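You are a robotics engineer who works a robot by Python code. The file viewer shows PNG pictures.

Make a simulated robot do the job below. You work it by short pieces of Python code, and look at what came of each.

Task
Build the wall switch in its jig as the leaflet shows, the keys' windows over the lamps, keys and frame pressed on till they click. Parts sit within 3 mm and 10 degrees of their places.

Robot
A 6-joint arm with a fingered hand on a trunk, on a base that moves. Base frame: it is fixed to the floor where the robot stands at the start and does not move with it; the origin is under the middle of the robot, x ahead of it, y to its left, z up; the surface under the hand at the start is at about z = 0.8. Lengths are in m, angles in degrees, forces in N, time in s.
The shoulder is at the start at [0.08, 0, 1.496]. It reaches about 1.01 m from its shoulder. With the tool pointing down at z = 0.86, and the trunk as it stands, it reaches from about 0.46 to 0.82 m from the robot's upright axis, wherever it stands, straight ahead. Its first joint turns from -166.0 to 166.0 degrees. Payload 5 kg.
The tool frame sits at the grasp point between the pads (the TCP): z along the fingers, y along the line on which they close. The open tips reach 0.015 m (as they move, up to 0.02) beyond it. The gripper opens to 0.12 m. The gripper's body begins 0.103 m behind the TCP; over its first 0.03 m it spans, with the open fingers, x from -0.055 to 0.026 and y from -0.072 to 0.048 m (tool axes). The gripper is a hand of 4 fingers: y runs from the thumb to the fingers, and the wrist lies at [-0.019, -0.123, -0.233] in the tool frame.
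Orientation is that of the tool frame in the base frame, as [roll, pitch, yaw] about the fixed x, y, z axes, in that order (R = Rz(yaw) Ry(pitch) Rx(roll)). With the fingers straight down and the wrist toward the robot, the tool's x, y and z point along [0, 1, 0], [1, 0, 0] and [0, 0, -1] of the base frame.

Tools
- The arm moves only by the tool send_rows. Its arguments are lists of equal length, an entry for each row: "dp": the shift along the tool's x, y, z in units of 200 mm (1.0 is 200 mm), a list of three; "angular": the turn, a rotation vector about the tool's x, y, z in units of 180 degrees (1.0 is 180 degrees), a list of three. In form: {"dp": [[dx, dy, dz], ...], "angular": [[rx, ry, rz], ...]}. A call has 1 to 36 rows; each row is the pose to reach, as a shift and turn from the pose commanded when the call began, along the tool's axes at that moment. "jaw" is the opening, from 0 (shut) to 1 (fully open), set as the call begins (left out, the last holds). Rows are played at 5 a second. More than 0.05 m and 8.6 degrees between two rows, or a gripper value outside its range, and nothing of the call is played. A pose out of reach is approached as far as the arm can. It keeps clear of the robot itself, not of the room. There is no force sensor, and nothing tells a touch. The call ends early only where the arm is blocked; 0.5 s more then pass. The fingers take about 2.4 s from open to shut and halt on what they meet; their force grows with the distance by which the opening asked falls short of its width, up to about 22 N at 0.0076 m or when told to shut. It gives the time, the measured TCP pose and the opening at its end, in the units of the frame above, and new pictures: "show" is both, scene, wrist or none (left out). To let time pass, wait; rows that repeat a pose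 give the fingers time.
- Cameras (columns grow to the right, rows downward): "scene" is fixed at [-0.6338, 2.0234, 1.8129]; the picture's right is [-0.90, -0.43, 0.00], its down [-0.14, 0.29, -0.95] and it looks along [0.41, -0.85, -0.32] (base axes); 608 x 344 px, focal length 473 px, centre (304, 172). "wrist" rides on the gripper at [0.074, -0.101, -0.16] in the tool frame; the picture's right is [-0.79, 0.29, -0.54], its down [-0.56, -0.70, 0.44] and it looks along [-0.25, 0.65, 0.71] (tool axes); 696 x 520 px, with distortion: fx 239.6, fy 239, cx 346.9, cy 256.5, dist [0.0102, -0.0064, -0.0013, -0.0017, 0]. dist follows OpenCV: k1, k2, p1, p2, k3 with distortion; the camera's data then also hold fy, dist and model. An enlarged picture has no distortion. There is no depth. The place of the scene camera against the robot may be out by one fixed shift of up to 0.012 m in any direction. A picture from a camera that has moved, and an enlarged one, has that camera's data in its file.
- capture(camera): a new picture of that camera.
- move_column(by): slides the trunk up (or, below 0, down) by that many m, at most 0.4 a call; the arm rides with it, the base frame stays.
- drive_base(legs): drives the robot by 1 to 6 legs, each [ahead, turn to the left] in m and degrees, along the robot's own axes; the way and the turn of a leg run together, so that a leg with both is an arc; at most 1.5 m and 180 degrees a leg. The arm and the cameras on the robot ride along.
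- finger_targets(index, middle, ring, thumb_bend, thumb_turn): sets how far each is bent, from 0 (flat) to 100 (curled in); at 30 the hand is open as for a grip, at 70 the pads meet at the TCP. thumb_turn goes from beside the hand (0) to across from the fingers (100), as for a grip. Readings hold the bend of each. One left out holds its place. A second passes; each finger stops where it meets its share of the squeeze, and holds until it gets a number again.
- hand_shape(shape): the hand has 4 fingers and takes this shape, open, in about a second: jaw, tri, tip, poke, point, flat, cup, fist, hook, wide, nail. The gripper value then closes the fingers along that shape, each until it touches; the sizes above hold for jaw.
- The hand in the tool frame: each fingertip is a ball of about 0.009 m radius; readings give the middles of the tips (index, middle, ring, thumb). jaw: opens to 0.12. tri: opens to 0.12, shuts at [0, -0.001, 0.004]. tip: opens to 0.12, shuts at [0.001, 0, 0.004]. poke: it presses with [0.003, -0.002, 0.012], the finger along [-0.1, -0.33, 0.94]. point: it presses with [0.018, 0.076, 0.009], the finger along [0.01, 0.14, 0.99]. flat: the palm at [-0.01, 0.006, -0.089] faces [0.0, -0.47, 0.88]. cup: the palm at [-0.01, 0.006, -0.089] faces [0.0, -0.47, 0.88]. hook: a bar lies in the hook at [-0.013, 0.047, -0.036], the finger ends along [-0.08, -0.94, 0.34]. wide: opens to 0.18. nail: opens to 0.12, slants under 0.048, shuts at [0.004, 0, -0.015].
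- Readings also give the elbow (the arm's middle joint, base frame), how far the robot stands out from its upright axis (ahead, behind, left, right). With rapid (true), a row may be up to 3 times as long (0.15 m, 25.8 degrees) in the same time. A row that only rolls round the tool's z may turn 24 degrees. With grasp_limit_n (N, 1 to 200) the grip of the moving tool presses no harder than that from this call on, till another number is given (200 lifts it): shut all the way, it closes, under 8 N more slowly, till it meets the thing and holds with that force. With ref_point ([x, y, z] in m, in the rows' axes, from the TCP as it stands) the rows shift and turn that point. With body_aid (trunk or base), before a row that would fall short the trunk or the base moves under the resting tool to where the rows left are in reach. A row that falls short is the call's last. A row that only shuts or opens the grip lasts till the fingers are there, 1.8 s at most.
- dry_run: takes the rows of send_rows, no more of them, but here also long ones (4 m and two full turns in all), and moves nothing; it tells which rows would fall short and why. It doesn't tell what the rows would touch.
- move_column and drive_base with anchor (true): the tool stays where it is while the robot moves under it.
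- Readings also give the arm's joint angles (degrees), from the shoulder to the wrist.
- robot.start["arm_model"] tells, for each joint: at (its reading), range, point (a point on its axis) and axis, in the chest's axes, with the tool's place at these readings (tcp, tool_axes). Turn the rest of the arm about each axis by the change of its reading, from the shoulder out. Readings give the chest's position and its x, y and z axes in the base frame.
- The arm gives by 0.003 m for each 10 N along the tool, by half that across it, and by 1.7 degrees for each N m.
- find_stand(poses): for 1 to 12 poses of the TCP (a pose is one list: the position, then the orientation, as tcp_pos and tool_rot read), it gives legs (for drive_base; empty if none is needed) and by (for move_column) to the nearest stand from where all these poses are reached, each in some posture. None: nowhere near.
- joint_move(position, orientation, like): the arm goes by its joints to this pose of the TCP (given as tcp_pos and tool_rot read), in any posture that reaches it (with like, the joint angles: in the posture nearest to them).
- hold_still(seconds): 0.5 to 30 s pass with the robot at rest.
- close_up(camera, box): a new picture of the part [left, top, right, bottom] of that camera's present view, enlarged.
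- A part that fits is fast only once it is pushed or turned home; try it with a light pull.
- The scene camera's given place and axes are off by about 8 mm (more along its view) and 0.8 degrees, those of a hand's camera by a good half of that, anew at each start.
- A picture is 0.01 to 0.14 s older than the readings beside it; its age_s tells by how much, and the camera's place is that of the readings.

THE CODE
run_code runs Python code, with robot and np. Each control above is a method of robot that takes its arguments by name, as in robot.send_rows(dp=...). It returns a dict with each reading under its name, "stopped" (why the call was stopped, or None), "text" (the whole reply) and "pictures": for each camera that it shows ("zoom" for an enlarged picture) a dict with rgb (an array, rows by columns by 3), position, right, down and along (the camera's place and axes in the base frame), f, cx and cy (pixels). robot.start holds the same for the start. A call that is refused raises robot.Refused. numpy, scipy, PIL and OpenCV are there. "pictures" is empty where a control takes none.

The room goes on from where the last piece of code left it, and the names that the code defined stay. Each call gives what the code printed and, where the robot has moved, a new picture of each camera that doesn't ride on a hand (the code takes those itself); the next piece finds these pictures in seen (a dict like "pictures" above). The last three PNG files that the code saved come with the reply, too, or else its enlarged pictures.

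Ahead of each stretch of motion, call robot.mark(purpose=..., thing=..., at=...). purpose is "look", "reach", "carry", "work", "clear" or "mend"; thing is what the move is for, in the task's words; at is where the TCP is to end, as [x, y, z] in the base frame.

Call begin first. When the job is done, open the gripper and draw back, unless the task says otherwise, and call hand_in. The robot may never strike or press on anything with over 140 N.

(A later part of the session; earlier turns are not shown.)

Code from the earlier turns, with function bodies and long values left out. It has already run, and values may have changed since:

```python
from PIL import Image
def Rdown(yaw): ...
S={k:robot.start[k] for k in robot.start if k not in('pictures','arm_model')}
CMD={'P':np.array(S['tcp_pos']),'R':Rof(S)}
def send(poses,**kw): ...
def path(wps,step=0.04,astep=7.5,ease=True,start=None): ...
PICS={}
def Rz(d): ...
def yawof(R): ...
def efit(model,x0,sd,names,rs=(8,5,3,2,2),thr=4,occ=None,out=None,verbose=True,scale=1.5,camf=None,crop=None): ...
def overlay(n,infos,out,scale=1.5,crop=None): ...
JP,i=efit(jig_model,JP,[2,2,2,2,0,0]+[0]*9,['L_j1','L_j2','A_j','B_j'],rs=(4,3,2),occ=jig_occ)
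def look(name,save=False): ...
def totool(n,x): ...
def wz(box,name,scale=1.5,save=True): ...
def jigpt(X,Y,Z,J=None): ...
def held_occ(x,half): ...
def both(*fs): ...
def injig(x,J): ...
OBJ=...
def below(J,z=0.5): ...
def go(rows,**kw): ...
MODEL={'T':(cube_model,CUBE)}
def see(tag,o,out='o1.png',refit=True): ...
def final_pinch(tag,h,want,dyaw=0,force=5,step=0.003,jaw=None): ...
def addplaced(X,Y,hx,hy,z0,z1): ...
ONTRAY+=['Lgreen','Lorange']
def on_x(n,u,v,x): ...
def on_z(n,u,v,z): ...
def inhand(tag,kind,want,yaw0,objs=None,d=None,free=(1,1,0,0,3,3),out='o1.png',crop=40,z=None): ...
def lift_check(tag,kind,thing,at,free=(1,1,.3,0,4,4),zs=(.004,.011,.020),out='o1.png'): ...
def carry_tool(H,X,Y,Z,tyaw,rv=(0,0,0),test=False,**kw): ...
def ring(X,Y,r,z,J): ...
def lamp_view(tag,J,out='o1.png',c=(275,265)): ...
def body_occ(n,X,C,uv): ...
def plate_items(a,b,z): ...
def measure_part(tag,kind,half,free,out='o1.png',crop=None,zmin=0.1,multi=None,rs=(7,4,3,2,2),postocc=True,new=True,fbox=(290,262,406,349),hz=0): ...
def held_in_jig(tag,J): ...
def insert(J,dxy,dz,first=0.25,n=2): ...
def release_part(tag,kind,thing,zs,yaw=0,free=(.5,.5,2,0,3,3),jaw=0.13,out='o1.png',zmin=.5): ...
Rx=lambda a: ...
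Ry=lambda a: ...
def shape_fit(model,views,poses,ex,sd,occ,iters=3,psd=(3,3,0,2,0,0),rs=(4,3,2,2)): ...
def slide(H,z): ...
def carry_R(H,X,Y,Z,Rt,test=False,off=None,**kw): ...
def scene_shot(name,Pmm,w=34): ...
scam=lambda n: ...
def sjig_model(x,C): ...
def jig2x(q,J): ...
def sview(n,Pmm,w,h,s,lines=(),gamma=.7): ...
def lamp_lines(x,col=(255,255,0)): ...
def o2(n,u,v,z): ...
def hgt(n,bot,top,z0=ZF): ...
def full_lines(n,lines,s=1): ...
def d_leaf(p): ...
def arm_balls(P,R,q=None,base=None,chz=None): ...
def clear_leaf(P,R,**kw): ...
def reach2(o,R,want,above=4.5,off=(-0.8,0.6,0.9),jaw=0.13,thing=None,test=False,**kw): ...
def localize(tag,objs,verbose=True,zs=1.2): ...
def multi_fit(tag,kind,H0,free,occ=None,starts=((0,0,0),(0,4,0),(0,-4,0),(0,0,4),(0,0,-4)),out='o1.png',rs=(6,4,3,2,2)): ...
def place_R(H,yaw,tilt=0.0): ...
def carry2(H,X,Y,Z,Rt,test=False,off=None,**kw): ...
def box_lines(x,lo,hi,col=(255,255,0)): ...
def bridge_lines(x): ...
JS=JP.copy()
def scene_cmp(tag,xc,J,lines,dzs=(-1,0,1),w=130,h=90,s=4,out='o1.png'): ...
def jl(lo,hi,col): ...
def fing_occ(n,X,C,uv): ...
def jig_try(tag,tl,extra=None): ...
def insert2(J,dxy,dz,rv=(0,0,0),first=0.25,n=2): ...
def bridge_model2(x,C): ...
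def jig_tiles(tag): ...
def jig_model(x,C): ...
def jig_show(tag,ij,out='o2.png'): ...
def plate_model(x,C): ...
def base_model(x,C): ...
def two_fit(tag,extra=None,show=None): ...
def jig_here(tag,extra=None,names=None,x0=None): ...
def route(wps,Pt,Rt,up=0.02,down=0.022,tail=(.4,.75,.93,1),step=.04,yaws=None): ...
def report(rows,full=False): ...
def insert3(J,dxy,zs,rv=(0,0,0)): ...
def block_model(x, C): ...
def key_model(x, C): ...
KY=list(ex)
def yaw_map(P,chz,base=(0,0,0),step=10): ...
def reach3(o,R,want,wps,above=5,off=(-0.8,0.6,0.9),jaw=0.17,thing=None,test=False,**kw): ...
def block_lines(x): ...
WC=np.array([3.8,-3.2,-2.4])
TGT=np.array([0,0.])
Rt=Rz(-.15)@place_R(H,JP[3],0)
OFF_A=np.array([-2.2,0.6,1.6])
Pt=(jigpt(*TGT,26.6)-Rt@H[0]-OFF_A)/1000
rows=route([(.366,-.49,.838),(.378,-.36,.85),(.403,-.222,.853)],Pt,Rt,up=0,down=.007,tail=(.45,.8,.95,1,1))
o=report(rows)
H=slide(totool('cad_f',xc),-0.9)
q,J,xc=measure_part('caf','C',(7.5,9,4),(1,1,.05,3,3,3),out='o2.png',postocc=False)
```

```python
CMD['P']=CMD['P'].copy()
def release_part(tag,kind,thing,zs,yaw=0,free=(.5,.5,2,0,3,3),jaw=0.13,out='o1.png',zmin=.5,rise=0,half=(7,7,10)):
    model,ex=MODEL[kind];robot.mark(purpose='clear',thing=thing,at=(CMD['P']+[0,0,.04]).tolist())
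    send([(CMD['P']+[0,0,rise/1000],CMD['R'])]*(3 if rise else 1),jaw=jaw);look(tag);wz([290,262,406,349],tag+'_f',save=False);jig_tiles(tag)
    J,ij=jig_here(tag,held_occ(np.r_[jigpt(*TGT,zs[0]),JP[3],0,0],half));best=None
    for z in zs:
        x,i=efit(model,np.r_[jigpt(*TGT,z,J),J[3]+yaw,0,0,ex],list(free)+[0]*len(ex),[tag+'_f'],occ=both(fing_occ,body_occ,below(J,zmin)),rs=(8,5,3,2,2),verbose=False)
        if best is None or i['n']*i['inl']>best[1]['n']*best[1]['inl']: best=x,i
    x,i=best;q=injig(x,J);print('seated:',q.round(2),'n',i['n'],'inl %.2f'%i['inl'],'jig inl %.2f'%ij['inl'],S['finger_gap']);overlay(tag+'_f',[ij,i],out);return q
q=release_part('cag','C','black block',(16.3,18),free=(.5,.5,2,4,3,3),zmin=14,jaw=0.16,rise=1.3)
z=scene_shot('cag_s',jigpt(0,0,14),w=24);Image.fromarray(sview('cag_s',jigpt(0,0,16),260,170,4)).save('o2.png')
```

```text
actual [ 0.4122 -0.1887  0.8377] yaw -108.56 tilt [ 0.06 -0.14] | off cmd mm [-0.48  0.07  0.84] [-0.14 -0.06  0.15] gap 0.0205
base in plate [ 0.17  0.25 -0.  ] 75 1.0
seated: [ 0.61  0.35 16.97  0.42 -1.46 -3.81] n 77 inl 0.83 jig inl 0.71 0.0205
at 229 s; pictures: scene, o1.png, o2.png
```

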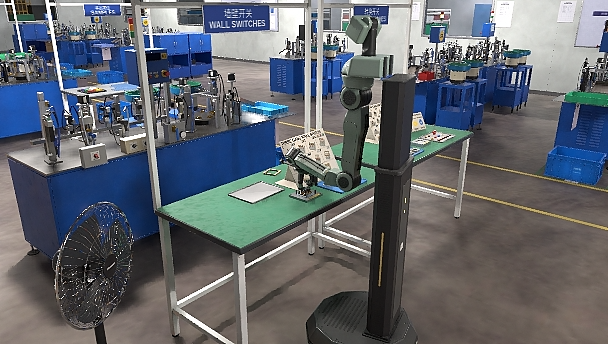

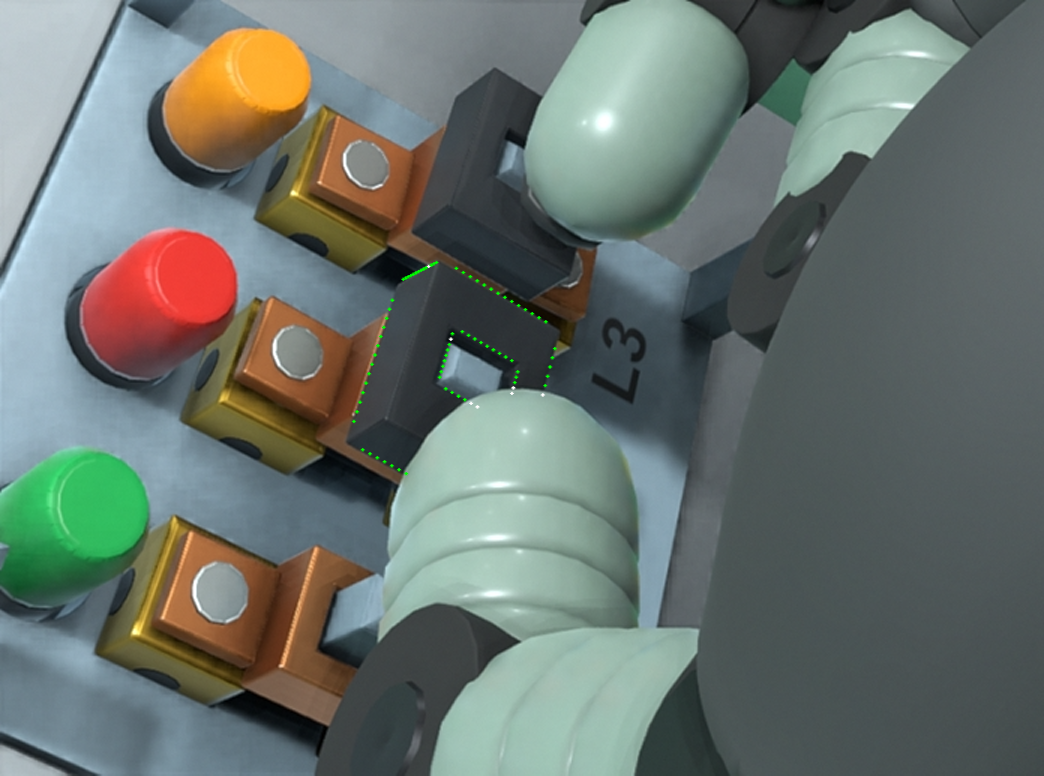

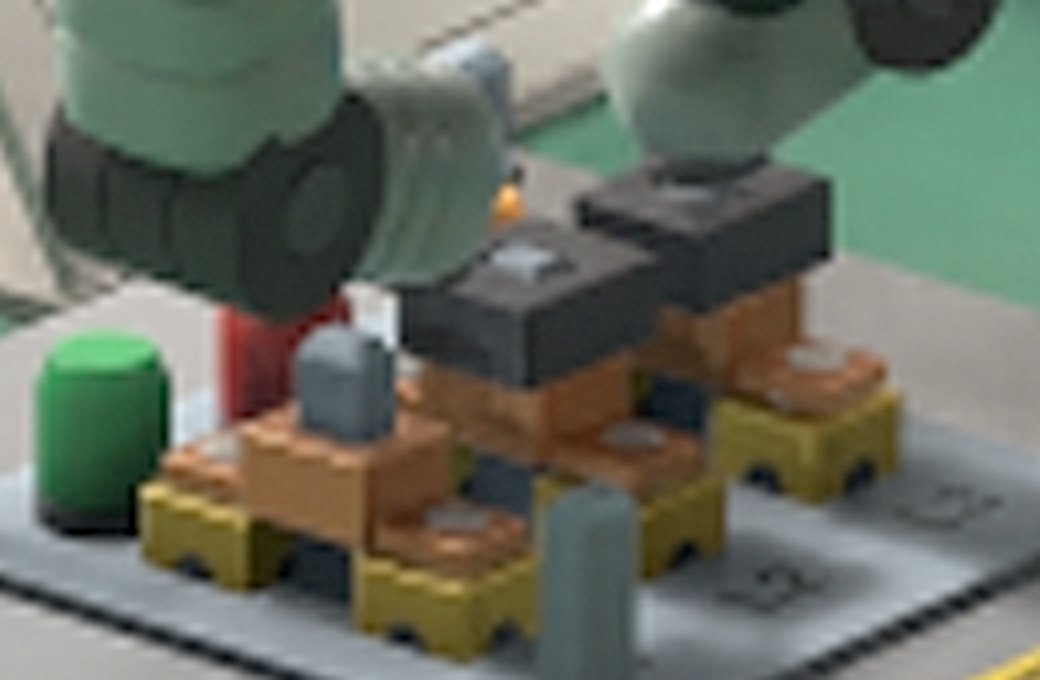

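```python
addplaced(0,0,7.4,8.8,16,24);BOFF=np.array([0.15,0.15,0.05])
r=reach3('CC',Rdown(OBJ['CC'][3]-93.5),WC,[(.395,-.22,.852),(.31,-.345,.85),(.235,-.455,.838)],up=.012,down=.018,thing='black block',off=(-1.8,1.8,1.8))
h=see('cca','CC')
```

```text
rows 15 min leaflet 88.0 max ik err 0.0 q2 min -7.0 q6 min -109.0 low arm 944.0
actual [ 0.2154 -0.4842  0.8092] yaw -92.78 tilt [-0.13 -0.36] | off cmd mm [-2.46  1.22  1.66] [-0.36  0.13 -0.18] gap 0.0206
localize [('K1', [-0.9, -1.82]), ('K2', [-0.9, -1.04]), ('K3', [-0.66, -0.95])] d [0.75 1.54 0.7 ] sd [0.13 0.15 0.33] seen-cmd [-1.71  2.76  2.36]
CC n 89 inl 0.90 moved [ 0.58 -0.17  0.    0.19]
part in tool [ 4.34 -2.12  3.14] yaw diff 93.9 fing [0.0046, 0.019, -0.0139] [0.0018, -0.0193, -0.0176]
at 233 s; pictures: scene, o1.png
```

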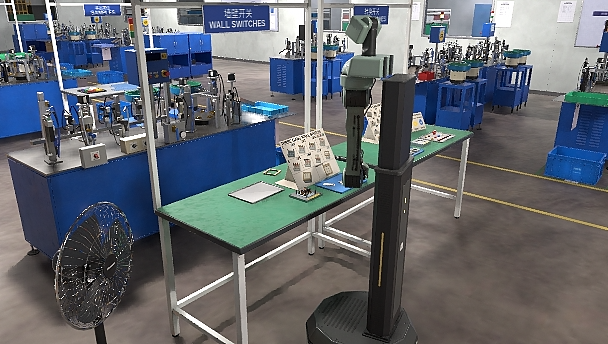

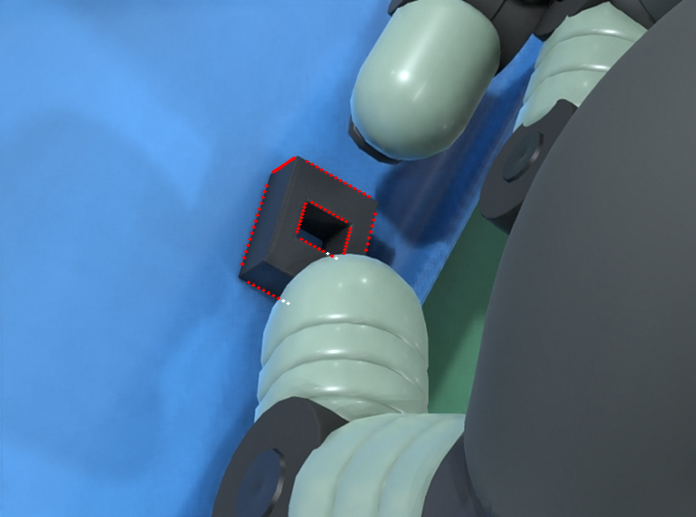

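```python
final_pinch('cca',h,np.array([3.9,-3.3,-2.1]),force=4)
ONTRAY.remove('CC')
H=inhand('ccb','C',WC,OBJ['CC'][3],free=(1,1,0,4,2,2),out='o2.png')
TGT=np.array([0,23.92]);H=lift_check('ccc','C','black block',(jigpt(*TGT,20)/1000),free=(1,1,.05,4,4,4))
```

```text
part in tool [ 4.34 -2.12  3.14] want [ 3.9 -3.3 -2.1]
down: tcp-cmd [-1.1  0.3  2.4] [0.0046, 0.019, -0.0139] [0.0018, -0.0193, -0.0176]
pinched 0.0109 [0.0049, 0.013, -0.0143] [0.0033, -0.0181, -0.0167]
actual [ 0.2154 -0.4865  0.8051] yaw -92.82 tilt [-0.13 -0.37] | off cmd mm [-2.82  0.15  2.81] [-0.37  0.13 -0.22] gap 0.0109
localize [('K2', [-1.41, -2.37]), ('K3', [-1.31, -2.36])] d [ 1.38  2.32 -0.07] sd [0.16 0.3  0.56] seen-cmd [-1.45  2.48  2.74]
fit [ 218.68 -482.2   806.81    3.13   -2.93   -0.18    7.28    8.68    7.68    3.95    3.05] n 63/64 inl 0.94 med 0.23 sd [0.04 0.07 0.   0.38 0.73 0.38 0.   0.   0.   0.   0.  ]
H [ 3.04 -4.41 -1.73] yaw in hand 96.0 up in tool [-0.6 -2.5]
actual [ 0.2161 -0.4866  0.8247] yaw -92.77 tilt [-0.23 -0.4 ] | off cmd mm [-2.19 -0.02  2.4 ] [-0.4   0.23 -0.17] gap 0.0095
fit [ 219.37 -481.9   826.39    3.33   -2.81    0.36    7.28    8.68    7.68    3.95    3.05] n 69/69 inl 0.99 med 0.27 sd [0.05 0.07 0.05 0.36 0.75 0.4  0.   0.   0.   0.   0.  ]
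[ 3.08 -4.88 -1.73] up in tool [-0.2 -2.4] [0.0049, 0.013, -0.0143] [0.0017, -0.0167, -0.0158] 0.0095
at 236 s; pictures: scene, o2.png, o1.png
```

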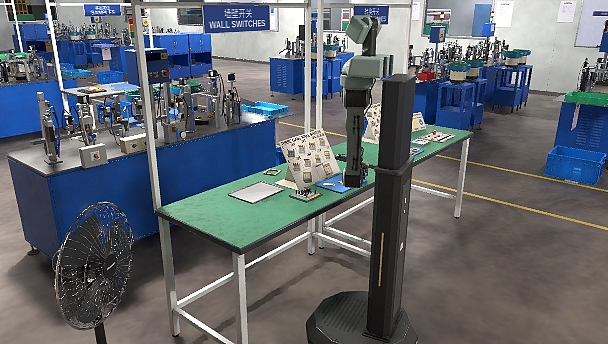

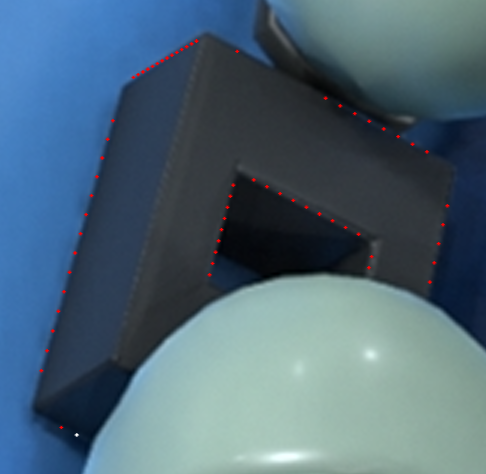

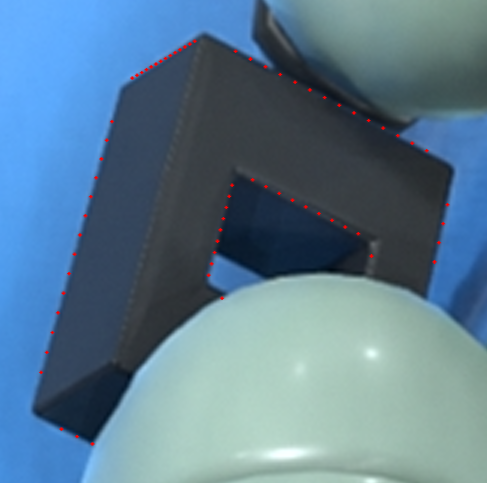

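```python
import inspect
H=slide(H,-0.7);Rt=Rz(-.15)@place_R(H,JP[3],0);Pt=(jigpt(*TGT,26.6)-Rt@H[0]-OFF_A)/1000
print(Pt,yawof(Rt),CMD['P'])
rows=route([(.235,-.455,.838),(.32,-.33,.85),(.405,-.20,.853)],Pt,Rt,up=0,down=.007,tail=(.45,.8,.95,1,1));o=report(rows,True)
```

```text
[ 0.4199 -0.1667  0.8418] -110.85260659434465 [ 0.2182 -0.4866  0.8223]
[[   0.228   -0.468    0.833  -93.715   68.      -1.     106.     -16.     -72.      26.       0.     179.       0.     945.   ]
 [   0.248   -0.433    0.842  -95.744   62.      -4.     111.     -20.     -76.      33.       0.     172.       0.     944.   ]
 [   0.272   -0.398    0.846  -97.772   55.      -6.     114.     -24.     -80.      41.       0.     161.       0.     944.   ]
 [   0.297   -0.363    0.848  -99.8     47.      -7.     115.     -29.     -84.      49.       0.     148.      19.     944.   ]
 [   0.322   -0.328    0.85  -101.828   39.      -7.     116.     -32.     -89.      57.       0.     133.      19.     944.   ]
 [   0.346   -0.293    0.851 -103.856   31.      -7.     116.     -35.     -95.      65.       0.     119.      19.     944.   ]
 [   0.37    -0.257    0.852 -105.884   24.      -6.     114.     -37.    -100.      72.       0.     114.       0.     944.   ]
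 [   0.393   -0.222    0.853 -107.912   17.      -4.     113.     -39.    -106.      79.       0.     104.       0.     944.   ]
 [   0.412   -0.184    0.852 -109.94    10.      -2.     110.     -39.    -111.      86.       0.      96.       0.     945.   ]
 [   0.42    -0.167    0.849 -110.853    7.      -1.     109.     -39.    -113.      90.       0.      96.       0.     946.   ]
 [   0.42    -0.167    0.846 -110.853    7.      -1.     108.     -39.    -112.      90.       0.      94.       0.     945.   ]
 [   0.42    -0.167    0.843 -110.853    7.      -1.     108.     -39.    -112.      90.       0.      93.       0.     945.   ]
 [   0.42    -0.167    0.842 -110.853    7.      -1.     108.     -39.    -112.      90.       0.      93.       0.     945.   ]
 [   0.42    -0.167    0.842 -110.853    7.      -1.     108.     -39.    -112.      91.       0.      92.       0.     945.   ]
 [   0.42    -0.167    0.842 -110.853    7.      -1.     108.     -39.    -112.      91.       0.      92.       0.     945.   ]]
rows 15 min leaflet 92.0 max ik err 0.0 q2 min -7.0 q6 min -113.0 low arm 944.0
at 236 s; pictures: none, as the robot has not moved
```

```python
robot.mark(purpose='carry',thing='black block',at=Pt.tolist())
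r=go(rows);print(r['stopped'],S['tcp_pos'],S['finger_gap'])
q,J,xc=measure_part('cc_a','C',(7.5,9,4),(1,1,.05,3,3,3),out='o2.png')
scene_cmp('cc_a',xc,J,block_lines)
```

```text
None [0.4201, -0.1648, 0.8418] 0.0094
actual [ 0.4175 -0.1656  0.8429] yaw -111.00 tilt [-0.28 -0.07] | off cmd mm [-2.41  1.12  1.07] [-0.07  0.28 -0.14] gap 0.0094
base in plate [ 0.31  0.38 -0.08] 75 1.0
part inl 0.83 n 63, jig inl 0.77 n 124 in hand [ 2.93 -4.22 -0.7 ] [0.0049, 0.013, -0.0143] [0.0017, -0.0167, -0.0158] 
PART IN JIG [ 0.19 23.27 26.36 -0.46 -0.69  0.89] up(deg) [0.9 0.7] sd [0.07 0.06 0.05 0.52 1.04 0.88] jig sd [0.06 0.11 0.29] tool seen - cmd [-2.46  0.07  1.36]
-1 [ 0.68 23.82 27.36 -0.46 -0.69  0.89]
0 [ 0.19 23.27 26.36 -0.46 -0.69  0.89]
1 [-0.31 22.71 25.36 -0.46 -0.69  0.89]
at 239 s; pictures: scene, o2.png, o1.png
```

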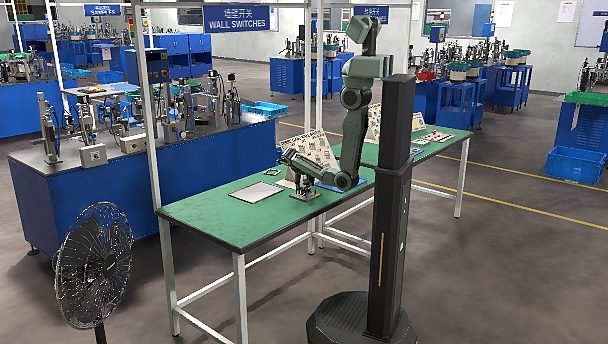

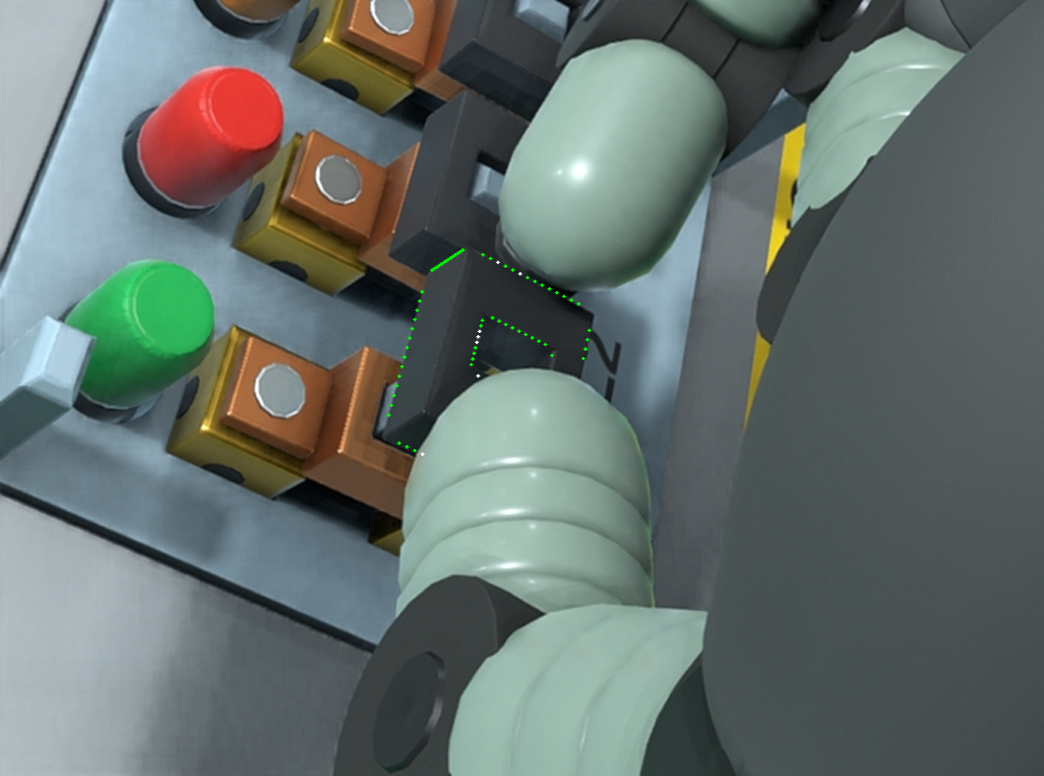

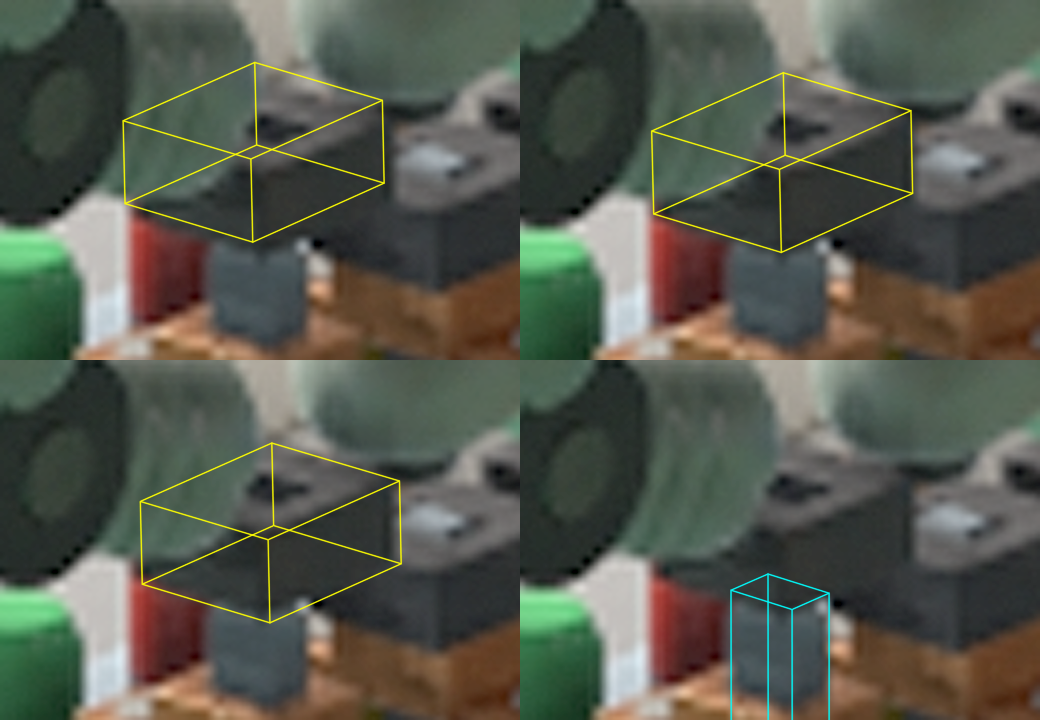

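```python
robot.mark(purpose='carry',thing='black block',at=(CMD['P']-[0,0,.0055]).tolist())
r=insert3(J,(-0.19,0.55),[0.6,1.6,3.2,4.7,5.5,5.5]);print(r['stopped'],S['finger_gap'])
q,J,xc=measure_part('cc_b','C',(7.5,9,4),(1,1,.05,3,3,3),out='o2.png')
scene_cmp('cc_b',xc,J,block_lines)
```

```text
None 0.0094
actual [ 0.4186 -0.1655  0.8382] yaw -111.02 tilt [-0.21 -0.13] | off cmd mm [-1.27  0.64  1.9 ] [-0.13  0.21 -0.17] gap 0.0094
base in plate [ 0.4   0.05 -0.25] 71 1.0
part inl 0.84 n 68, jig inl 0.75 n 122 in hand [ 3.26 -4.19 -0.71] [0.0049, 0.013, -0.0143] [0.0032, -0.0176, -0.0158] 
PART IN JIG [ 0.57 23.44 20.82 -2.21 -2.18  1.26] up(deg) [1.3 2.1] sd [0.06 0.07 0.05 0.41 0.74 0.46] jig sd [0.07 0.12 0.29] tool seen - cmd [-2.28 -0.29  1.32]
-1 [ 1.06 24.   21.82 -2.21 -2.18  1.26]
0 [ 0.57 23.44 20.82 -2.21 -2.18  1.26]
1 [ 0.08 22.89 19.82 -2.21 -2.18  1.26]
at 240 s; pictures: scene, o2.png, o1.png
```

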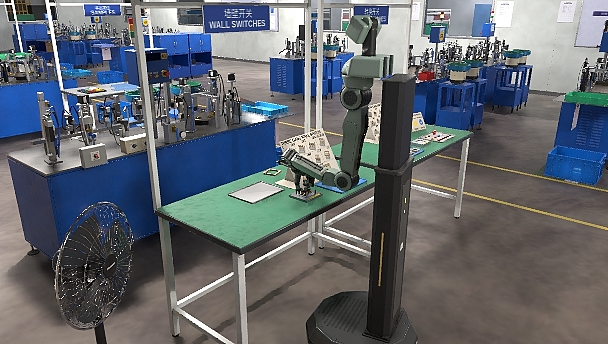

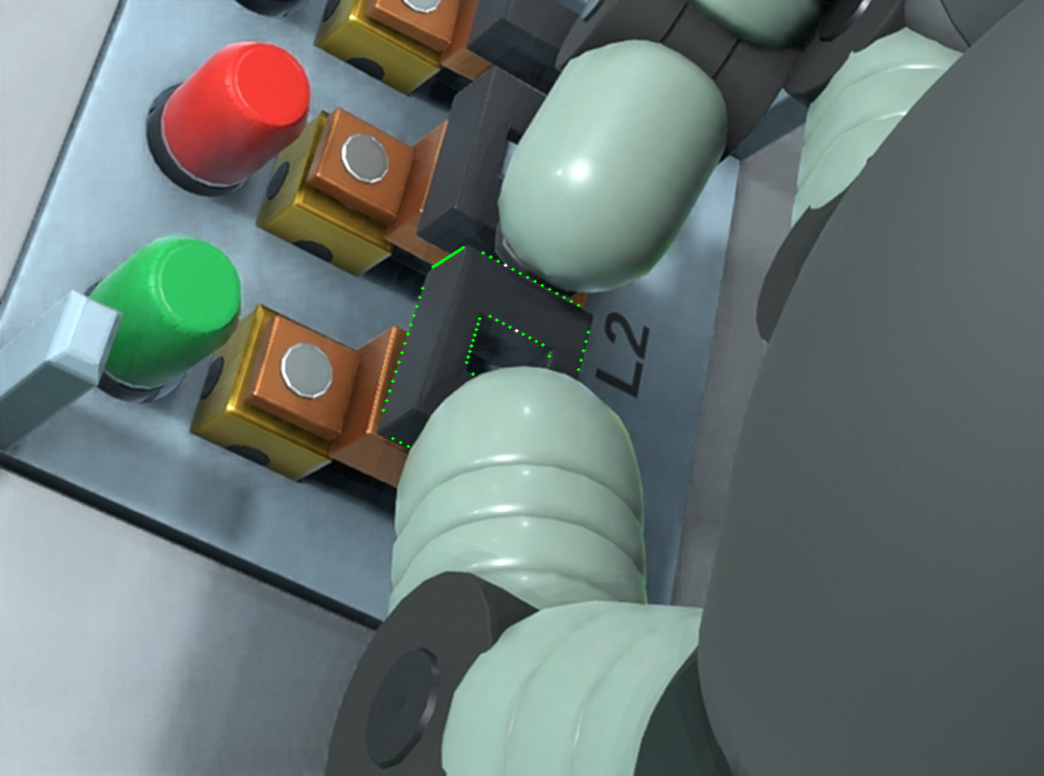

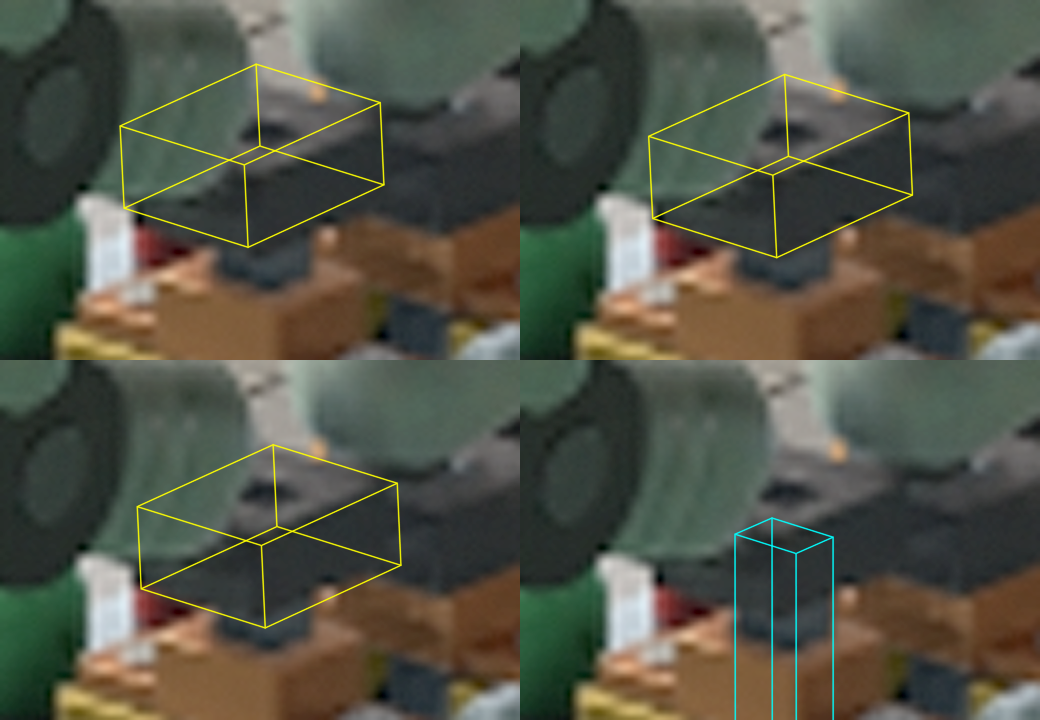

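```python
q=release_part('cc_r','C','black block',(16.3,18),free=(.5,.5,2,4,3,3),zmin=14,jaw=.16,rise=1.2,out='o2.png')
scene_shot('cc_rs',jigpt(0,12,18),w=50);
Image.fromarray(sview('cc_rs',jigpt(0,12,18,JS),220,150,4,block_lines(jig2x(np.array([0,23.92,16.3,0,0,0]),JS)))).save('o1.png')
```

```text
actual [ 0.4189 -0.1641  0.8374] yaw -111.03 tilt [-0.09 -0.06] | off cmd mm [-0.94  2.05 -0.11] [-0.06  0.09 -0.17] gap 0.0195
base in plate [ 0.39  0.13 -0.24] 77 0.99
seated: [ 0.28 24.29 16.93 -0.63 -1.84  0.72] n 67 inl 0.88 jig inl 0.74 0.0195
at 241 s; pictures: scene, o2.png, o1.png
```

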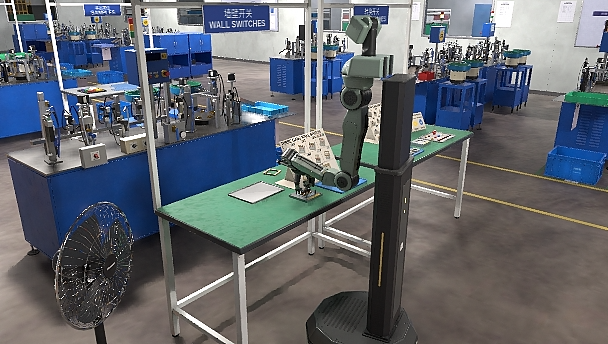

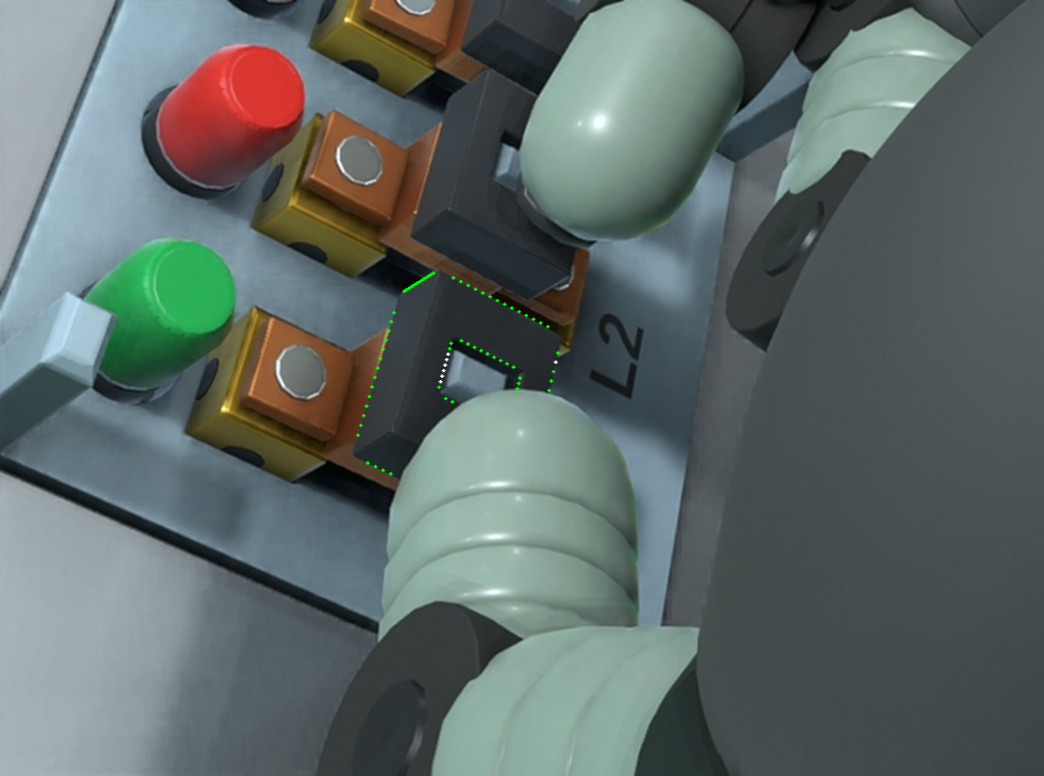

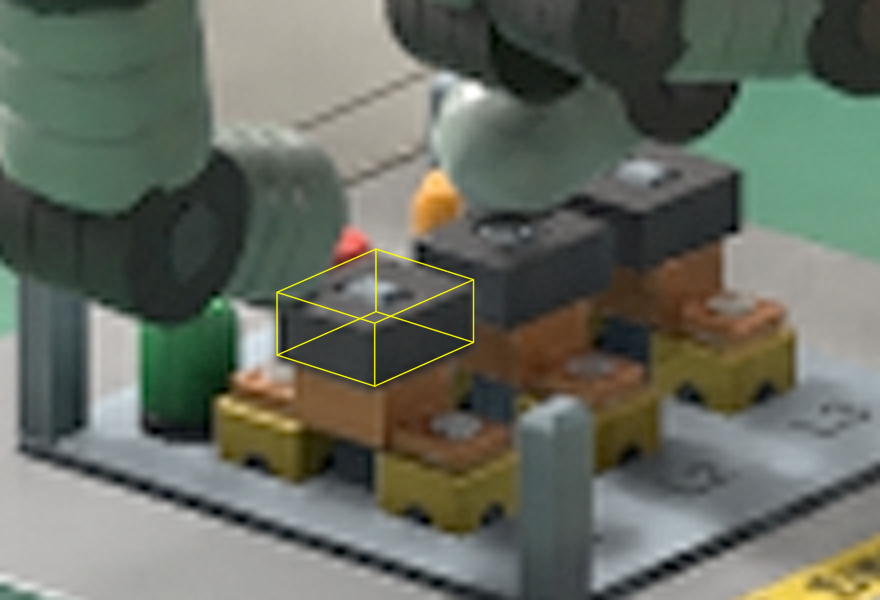

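```python
addplaced(0,23.92,7.4,8.8,16,24)
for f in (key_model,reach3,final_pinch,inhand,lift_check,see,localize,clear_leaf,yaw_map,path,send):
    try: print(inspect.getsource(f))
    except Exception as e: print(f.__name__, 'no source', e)
print(KY,MODEL['K'][1],{k:OBJ[k] for k in ONTRAY})
print(list(PICS.keys())[:120])
```

```text
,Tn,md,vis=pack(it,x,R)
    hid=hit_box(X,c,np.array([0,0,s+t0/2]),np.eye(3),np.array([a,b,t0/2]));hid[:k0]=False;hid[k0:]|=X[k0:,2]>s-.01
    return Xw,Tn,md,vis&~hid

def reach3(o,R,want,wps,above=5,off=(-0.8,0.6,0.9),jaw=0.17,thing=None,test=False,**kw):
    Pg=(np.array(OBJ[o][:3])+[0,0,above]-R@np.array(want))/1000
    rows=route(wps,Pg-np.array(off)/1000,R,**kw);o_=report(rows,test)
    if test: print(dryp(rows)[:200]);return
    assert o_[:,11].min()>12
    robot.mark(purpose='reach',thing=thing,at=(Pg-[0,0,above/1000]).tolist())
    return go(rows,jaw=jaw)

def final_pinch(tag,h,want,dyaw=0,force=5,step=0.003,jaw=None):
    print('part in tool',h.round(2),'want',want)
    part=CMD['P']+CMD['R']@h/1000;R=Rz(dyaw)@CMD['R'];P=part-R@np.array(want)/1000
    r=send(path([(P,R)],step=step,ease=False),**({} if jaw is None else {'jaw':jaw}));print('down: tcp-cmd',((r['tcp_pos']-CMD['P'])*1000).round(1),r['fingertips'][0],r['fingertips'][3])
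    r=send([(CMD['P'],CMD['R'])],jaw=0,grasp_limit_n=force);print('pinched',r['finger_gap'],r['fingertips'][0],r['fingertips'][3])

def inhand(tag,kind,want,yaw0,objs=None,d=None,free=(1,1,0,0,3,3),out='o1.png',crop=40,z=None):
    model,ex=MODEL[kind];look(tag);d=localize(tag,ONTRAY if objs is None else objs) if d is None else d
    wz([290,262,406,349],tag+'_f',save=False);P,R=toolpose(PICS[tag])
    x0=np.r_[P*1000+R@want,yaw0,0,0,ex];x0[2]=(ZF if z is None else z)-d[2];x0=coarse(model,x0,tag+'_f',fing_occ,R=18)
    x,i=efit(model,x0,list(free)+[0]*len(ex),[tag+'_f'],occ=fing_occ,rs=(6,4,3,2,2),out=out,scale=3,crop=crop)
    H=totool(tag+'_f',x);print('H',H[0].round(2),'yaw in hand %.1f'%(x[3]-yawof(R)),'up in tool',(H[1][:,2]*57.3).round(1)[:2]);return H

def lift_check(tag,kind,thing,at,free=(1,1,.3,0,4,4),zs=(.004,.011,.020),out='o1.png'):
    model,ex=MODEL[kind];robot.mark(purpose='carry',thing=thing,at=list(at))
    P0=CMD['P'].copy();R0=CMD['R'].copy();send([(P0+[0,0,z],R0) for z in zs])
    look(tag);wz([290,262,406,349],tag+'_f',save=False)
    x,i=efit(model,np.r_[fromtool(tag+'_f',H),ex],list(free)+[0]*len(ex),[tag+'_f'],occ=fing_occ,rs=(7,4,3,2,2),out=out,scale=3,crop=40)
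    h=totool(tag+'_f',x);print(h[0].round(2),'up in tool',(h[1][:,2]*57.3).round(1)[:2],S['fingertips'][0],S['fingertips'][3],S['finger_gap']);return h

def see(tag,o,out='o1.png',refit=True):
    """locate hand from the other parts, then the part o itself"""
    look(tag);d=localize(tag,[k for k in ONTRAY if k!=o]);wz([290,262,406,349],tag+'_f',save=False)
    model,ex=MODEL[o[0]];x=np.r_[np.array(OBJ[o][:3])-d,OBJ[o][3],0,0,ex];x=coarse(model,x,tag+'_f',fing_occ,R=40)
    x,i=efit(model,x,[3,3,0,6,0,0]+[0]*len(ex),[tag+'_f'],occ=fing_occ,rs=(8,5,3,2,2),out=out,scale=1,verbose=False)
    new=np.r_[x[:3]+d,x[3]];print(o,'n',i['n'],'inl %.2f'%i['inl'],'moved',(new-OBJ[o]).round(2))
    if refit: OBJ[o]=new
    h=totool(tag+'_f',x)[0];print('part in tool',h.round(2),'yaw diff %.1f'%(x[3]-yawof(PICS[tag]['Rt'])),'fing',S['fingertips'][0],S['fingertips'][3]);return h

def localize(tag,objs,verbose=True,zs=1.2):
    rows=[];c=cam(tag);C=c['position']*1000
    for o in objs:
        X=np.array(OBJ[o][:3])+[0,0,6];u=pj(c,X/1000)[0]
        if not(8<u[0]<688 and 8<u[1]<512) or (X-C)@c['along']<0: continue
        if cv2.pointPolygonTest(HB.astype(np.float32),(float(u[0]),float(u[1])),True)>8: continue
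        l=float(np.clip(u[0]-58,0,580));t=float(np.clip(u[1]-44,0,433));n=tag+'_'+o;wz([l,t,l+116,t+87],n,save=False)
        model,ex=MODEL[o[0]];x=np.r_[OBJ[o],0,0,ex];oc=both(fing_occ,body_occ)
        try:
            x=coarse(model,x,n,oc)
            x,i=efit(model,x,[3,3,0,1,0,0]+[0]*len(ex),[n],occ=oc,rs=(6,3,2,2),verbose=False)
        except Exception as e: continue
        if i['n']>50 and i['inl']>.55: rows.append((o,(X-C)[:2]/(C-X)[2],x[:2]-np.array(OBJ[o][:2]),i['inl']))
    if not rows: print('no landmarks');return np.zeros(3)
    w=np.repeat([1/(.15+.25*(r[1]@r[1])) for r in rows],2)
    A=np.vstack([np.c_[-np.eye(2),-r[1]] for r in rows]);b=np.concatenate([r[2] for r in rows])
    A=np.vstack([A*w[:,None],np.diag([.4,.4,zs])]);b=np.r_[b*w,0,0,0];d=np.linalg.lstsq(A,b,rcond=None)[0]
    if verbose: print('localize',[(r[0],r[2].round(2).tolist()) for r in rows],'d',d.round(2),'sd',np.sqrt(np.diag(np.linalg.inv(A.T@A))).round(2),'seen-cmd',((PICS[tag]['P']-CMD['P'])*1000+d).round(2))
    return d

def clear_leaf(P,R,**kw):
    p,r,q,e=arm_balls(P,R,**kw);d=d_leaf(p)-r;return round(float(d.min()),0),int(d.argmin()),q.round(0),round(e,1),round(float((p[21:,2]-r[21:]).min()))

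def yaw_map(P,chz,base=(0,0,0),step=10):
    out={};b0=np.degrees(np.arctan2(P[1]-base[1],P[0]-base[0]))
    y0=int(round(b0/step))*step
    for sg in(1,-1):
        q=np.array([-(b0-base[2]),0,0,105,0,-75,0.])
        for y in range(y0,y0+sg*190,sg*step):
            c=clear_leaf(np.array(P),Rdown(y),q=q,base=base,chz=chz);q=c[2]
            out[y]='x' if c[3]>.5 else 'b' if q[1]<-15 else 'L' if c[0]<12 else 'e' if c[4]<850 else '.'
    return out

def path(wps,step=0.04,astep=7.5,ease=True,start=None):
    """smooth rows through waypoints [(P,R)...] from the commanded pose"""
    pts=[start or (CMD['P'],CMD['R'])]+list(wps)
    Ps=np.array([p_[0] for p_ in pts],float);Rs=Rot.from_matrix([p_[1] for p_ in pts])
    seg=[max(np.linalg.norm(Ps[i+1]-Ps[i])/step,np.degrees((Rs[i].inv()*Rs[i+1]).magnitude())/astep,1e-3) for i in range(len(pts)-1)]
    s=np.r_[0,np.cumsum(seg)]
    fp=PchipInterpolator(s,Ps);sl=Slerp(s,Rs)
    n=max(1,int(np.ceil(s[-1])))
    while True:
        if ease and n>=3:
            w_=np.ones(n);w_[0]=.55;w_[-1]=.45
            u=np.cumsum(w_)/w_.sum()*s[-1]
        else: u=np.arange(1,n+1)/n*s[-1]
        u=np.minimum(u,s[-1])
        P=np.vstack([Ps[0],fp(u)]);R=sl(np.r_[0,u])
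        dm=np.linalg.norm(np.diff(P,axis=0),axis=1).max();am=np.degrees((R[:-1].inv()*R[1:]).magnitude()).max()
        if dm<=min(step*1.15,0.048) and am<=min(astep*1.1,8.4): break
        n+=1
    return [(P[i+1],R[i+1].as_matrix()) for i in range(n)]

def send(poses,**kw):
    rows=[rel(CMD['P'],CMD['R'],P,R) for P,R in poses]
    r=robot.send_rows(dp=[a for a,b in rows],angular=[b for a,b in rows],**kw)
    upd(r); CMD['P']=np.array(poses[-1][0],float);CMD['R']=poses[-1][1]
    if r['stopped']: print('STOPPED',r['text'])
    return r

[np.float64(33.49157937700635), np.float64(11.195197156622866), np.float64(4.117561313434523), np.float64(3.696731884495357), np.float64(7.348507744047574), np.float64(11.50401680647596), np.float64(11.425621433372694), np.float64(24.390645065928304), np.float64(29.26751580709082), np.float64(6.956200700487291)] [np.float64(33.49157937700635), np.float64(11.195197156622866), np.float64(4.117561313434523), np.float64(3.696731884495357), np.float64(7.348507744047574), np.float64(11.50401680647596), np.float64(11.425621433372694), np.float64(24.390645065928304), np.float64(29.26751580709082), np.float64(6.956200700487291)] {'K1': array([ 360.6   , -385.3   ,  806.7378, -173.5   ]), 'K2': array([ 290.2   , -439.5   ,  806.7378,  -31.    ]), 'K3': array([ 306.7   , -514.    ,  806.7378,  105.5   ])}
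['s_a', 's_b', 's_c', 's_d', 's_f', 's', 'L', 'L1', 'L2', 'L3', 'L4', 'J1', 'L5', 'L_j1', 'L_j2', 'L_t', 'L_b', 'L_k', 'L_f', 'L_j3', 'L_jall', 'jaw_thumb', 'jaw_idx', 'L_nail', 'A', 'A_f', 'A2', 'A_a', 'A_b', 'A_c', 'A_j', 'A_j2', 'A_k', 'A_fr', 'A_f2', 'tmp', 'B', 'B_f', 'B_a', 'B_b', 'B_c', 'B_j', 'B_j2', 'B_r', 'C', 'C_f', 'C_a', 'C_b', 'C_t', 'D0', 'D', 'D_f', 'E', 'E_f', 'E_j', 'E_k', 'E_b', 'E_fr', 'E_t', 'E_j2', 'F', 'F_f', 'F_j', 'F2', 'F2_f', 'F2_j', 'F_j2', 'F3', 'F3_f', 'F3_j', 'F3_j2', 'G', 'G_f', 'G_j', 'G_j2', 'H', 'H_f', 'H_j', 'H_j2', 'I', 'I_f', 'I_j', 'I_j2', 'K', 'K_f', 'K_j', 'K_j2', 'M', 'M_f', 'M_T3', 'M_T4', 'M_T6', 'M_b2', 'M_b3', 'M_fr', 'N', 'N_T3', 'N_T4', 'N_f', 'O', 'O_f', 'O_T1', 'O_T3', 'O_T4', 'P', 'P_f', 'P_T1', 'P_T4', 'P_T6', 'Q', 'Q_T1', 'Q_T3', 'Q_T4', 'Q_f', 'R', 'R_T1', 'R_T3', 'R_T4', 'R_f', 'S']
at 241 s; pictures: none, as the robot has not moved
```

```python
def rgb(n): 
    p=PICS[n];return p['rgb']
print({n:rgb(n).shape for n in ['L1','L2','L3','L4','L5','L_k','A_k','E_k','A_fr','E_fr','M_fr','Z_fr'] if n in PICS})
print([k for k in PICS if '_K' in k or k.endswith('_k')])
def grid(names,out,w=696,cols=2):
    ims=[np.array(Image.fromarray(rgb(n)).resize((w,int(w*520/696)))) for n in names]
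    while len(ims)%cols: ims.append(ims[0]*0)
    Image.fromarray(np.vstack([np.hstack(ims[i:i+cols]) for i in range(0,len(ims),cols)])).save(out)
grid(['L1','L2','L3','L4'],'o1.png');grid(['L5','L_k','A_k','E_k'],'o2.png');grid(['A_fr','E_fr','M_fr','Z_fr'],'o3.png')
```

```text
{'L1': (517, 696, 3), 'L2': (517, 696, 3), 'L3': (517, 696, 3), 'L4': (517, 696, 3), 'L5': (517, 696, 3), 'L_k': (517, 696, 3), 'A_k': (517, 696, 3), 'E_k': (517, 696, 3), 'A_fr': (517, 696, 3), 'E_fr': (517, 696, 3), 'M_fr': (517, 696, 3), 'Z_fr': (517, 696, 3)}
['L_k', 'A_k', 'E_k', 'cba_K1', 'cba_K3', 'cbb_K1', 'caa_K2', 'cab_K2', 'cca_K1', 'cca_K2', 'cca_K3', 'ccb_K2', 'ccb_K3']
at 241 s; pictures: o1.png, o2.png, o3.png
```

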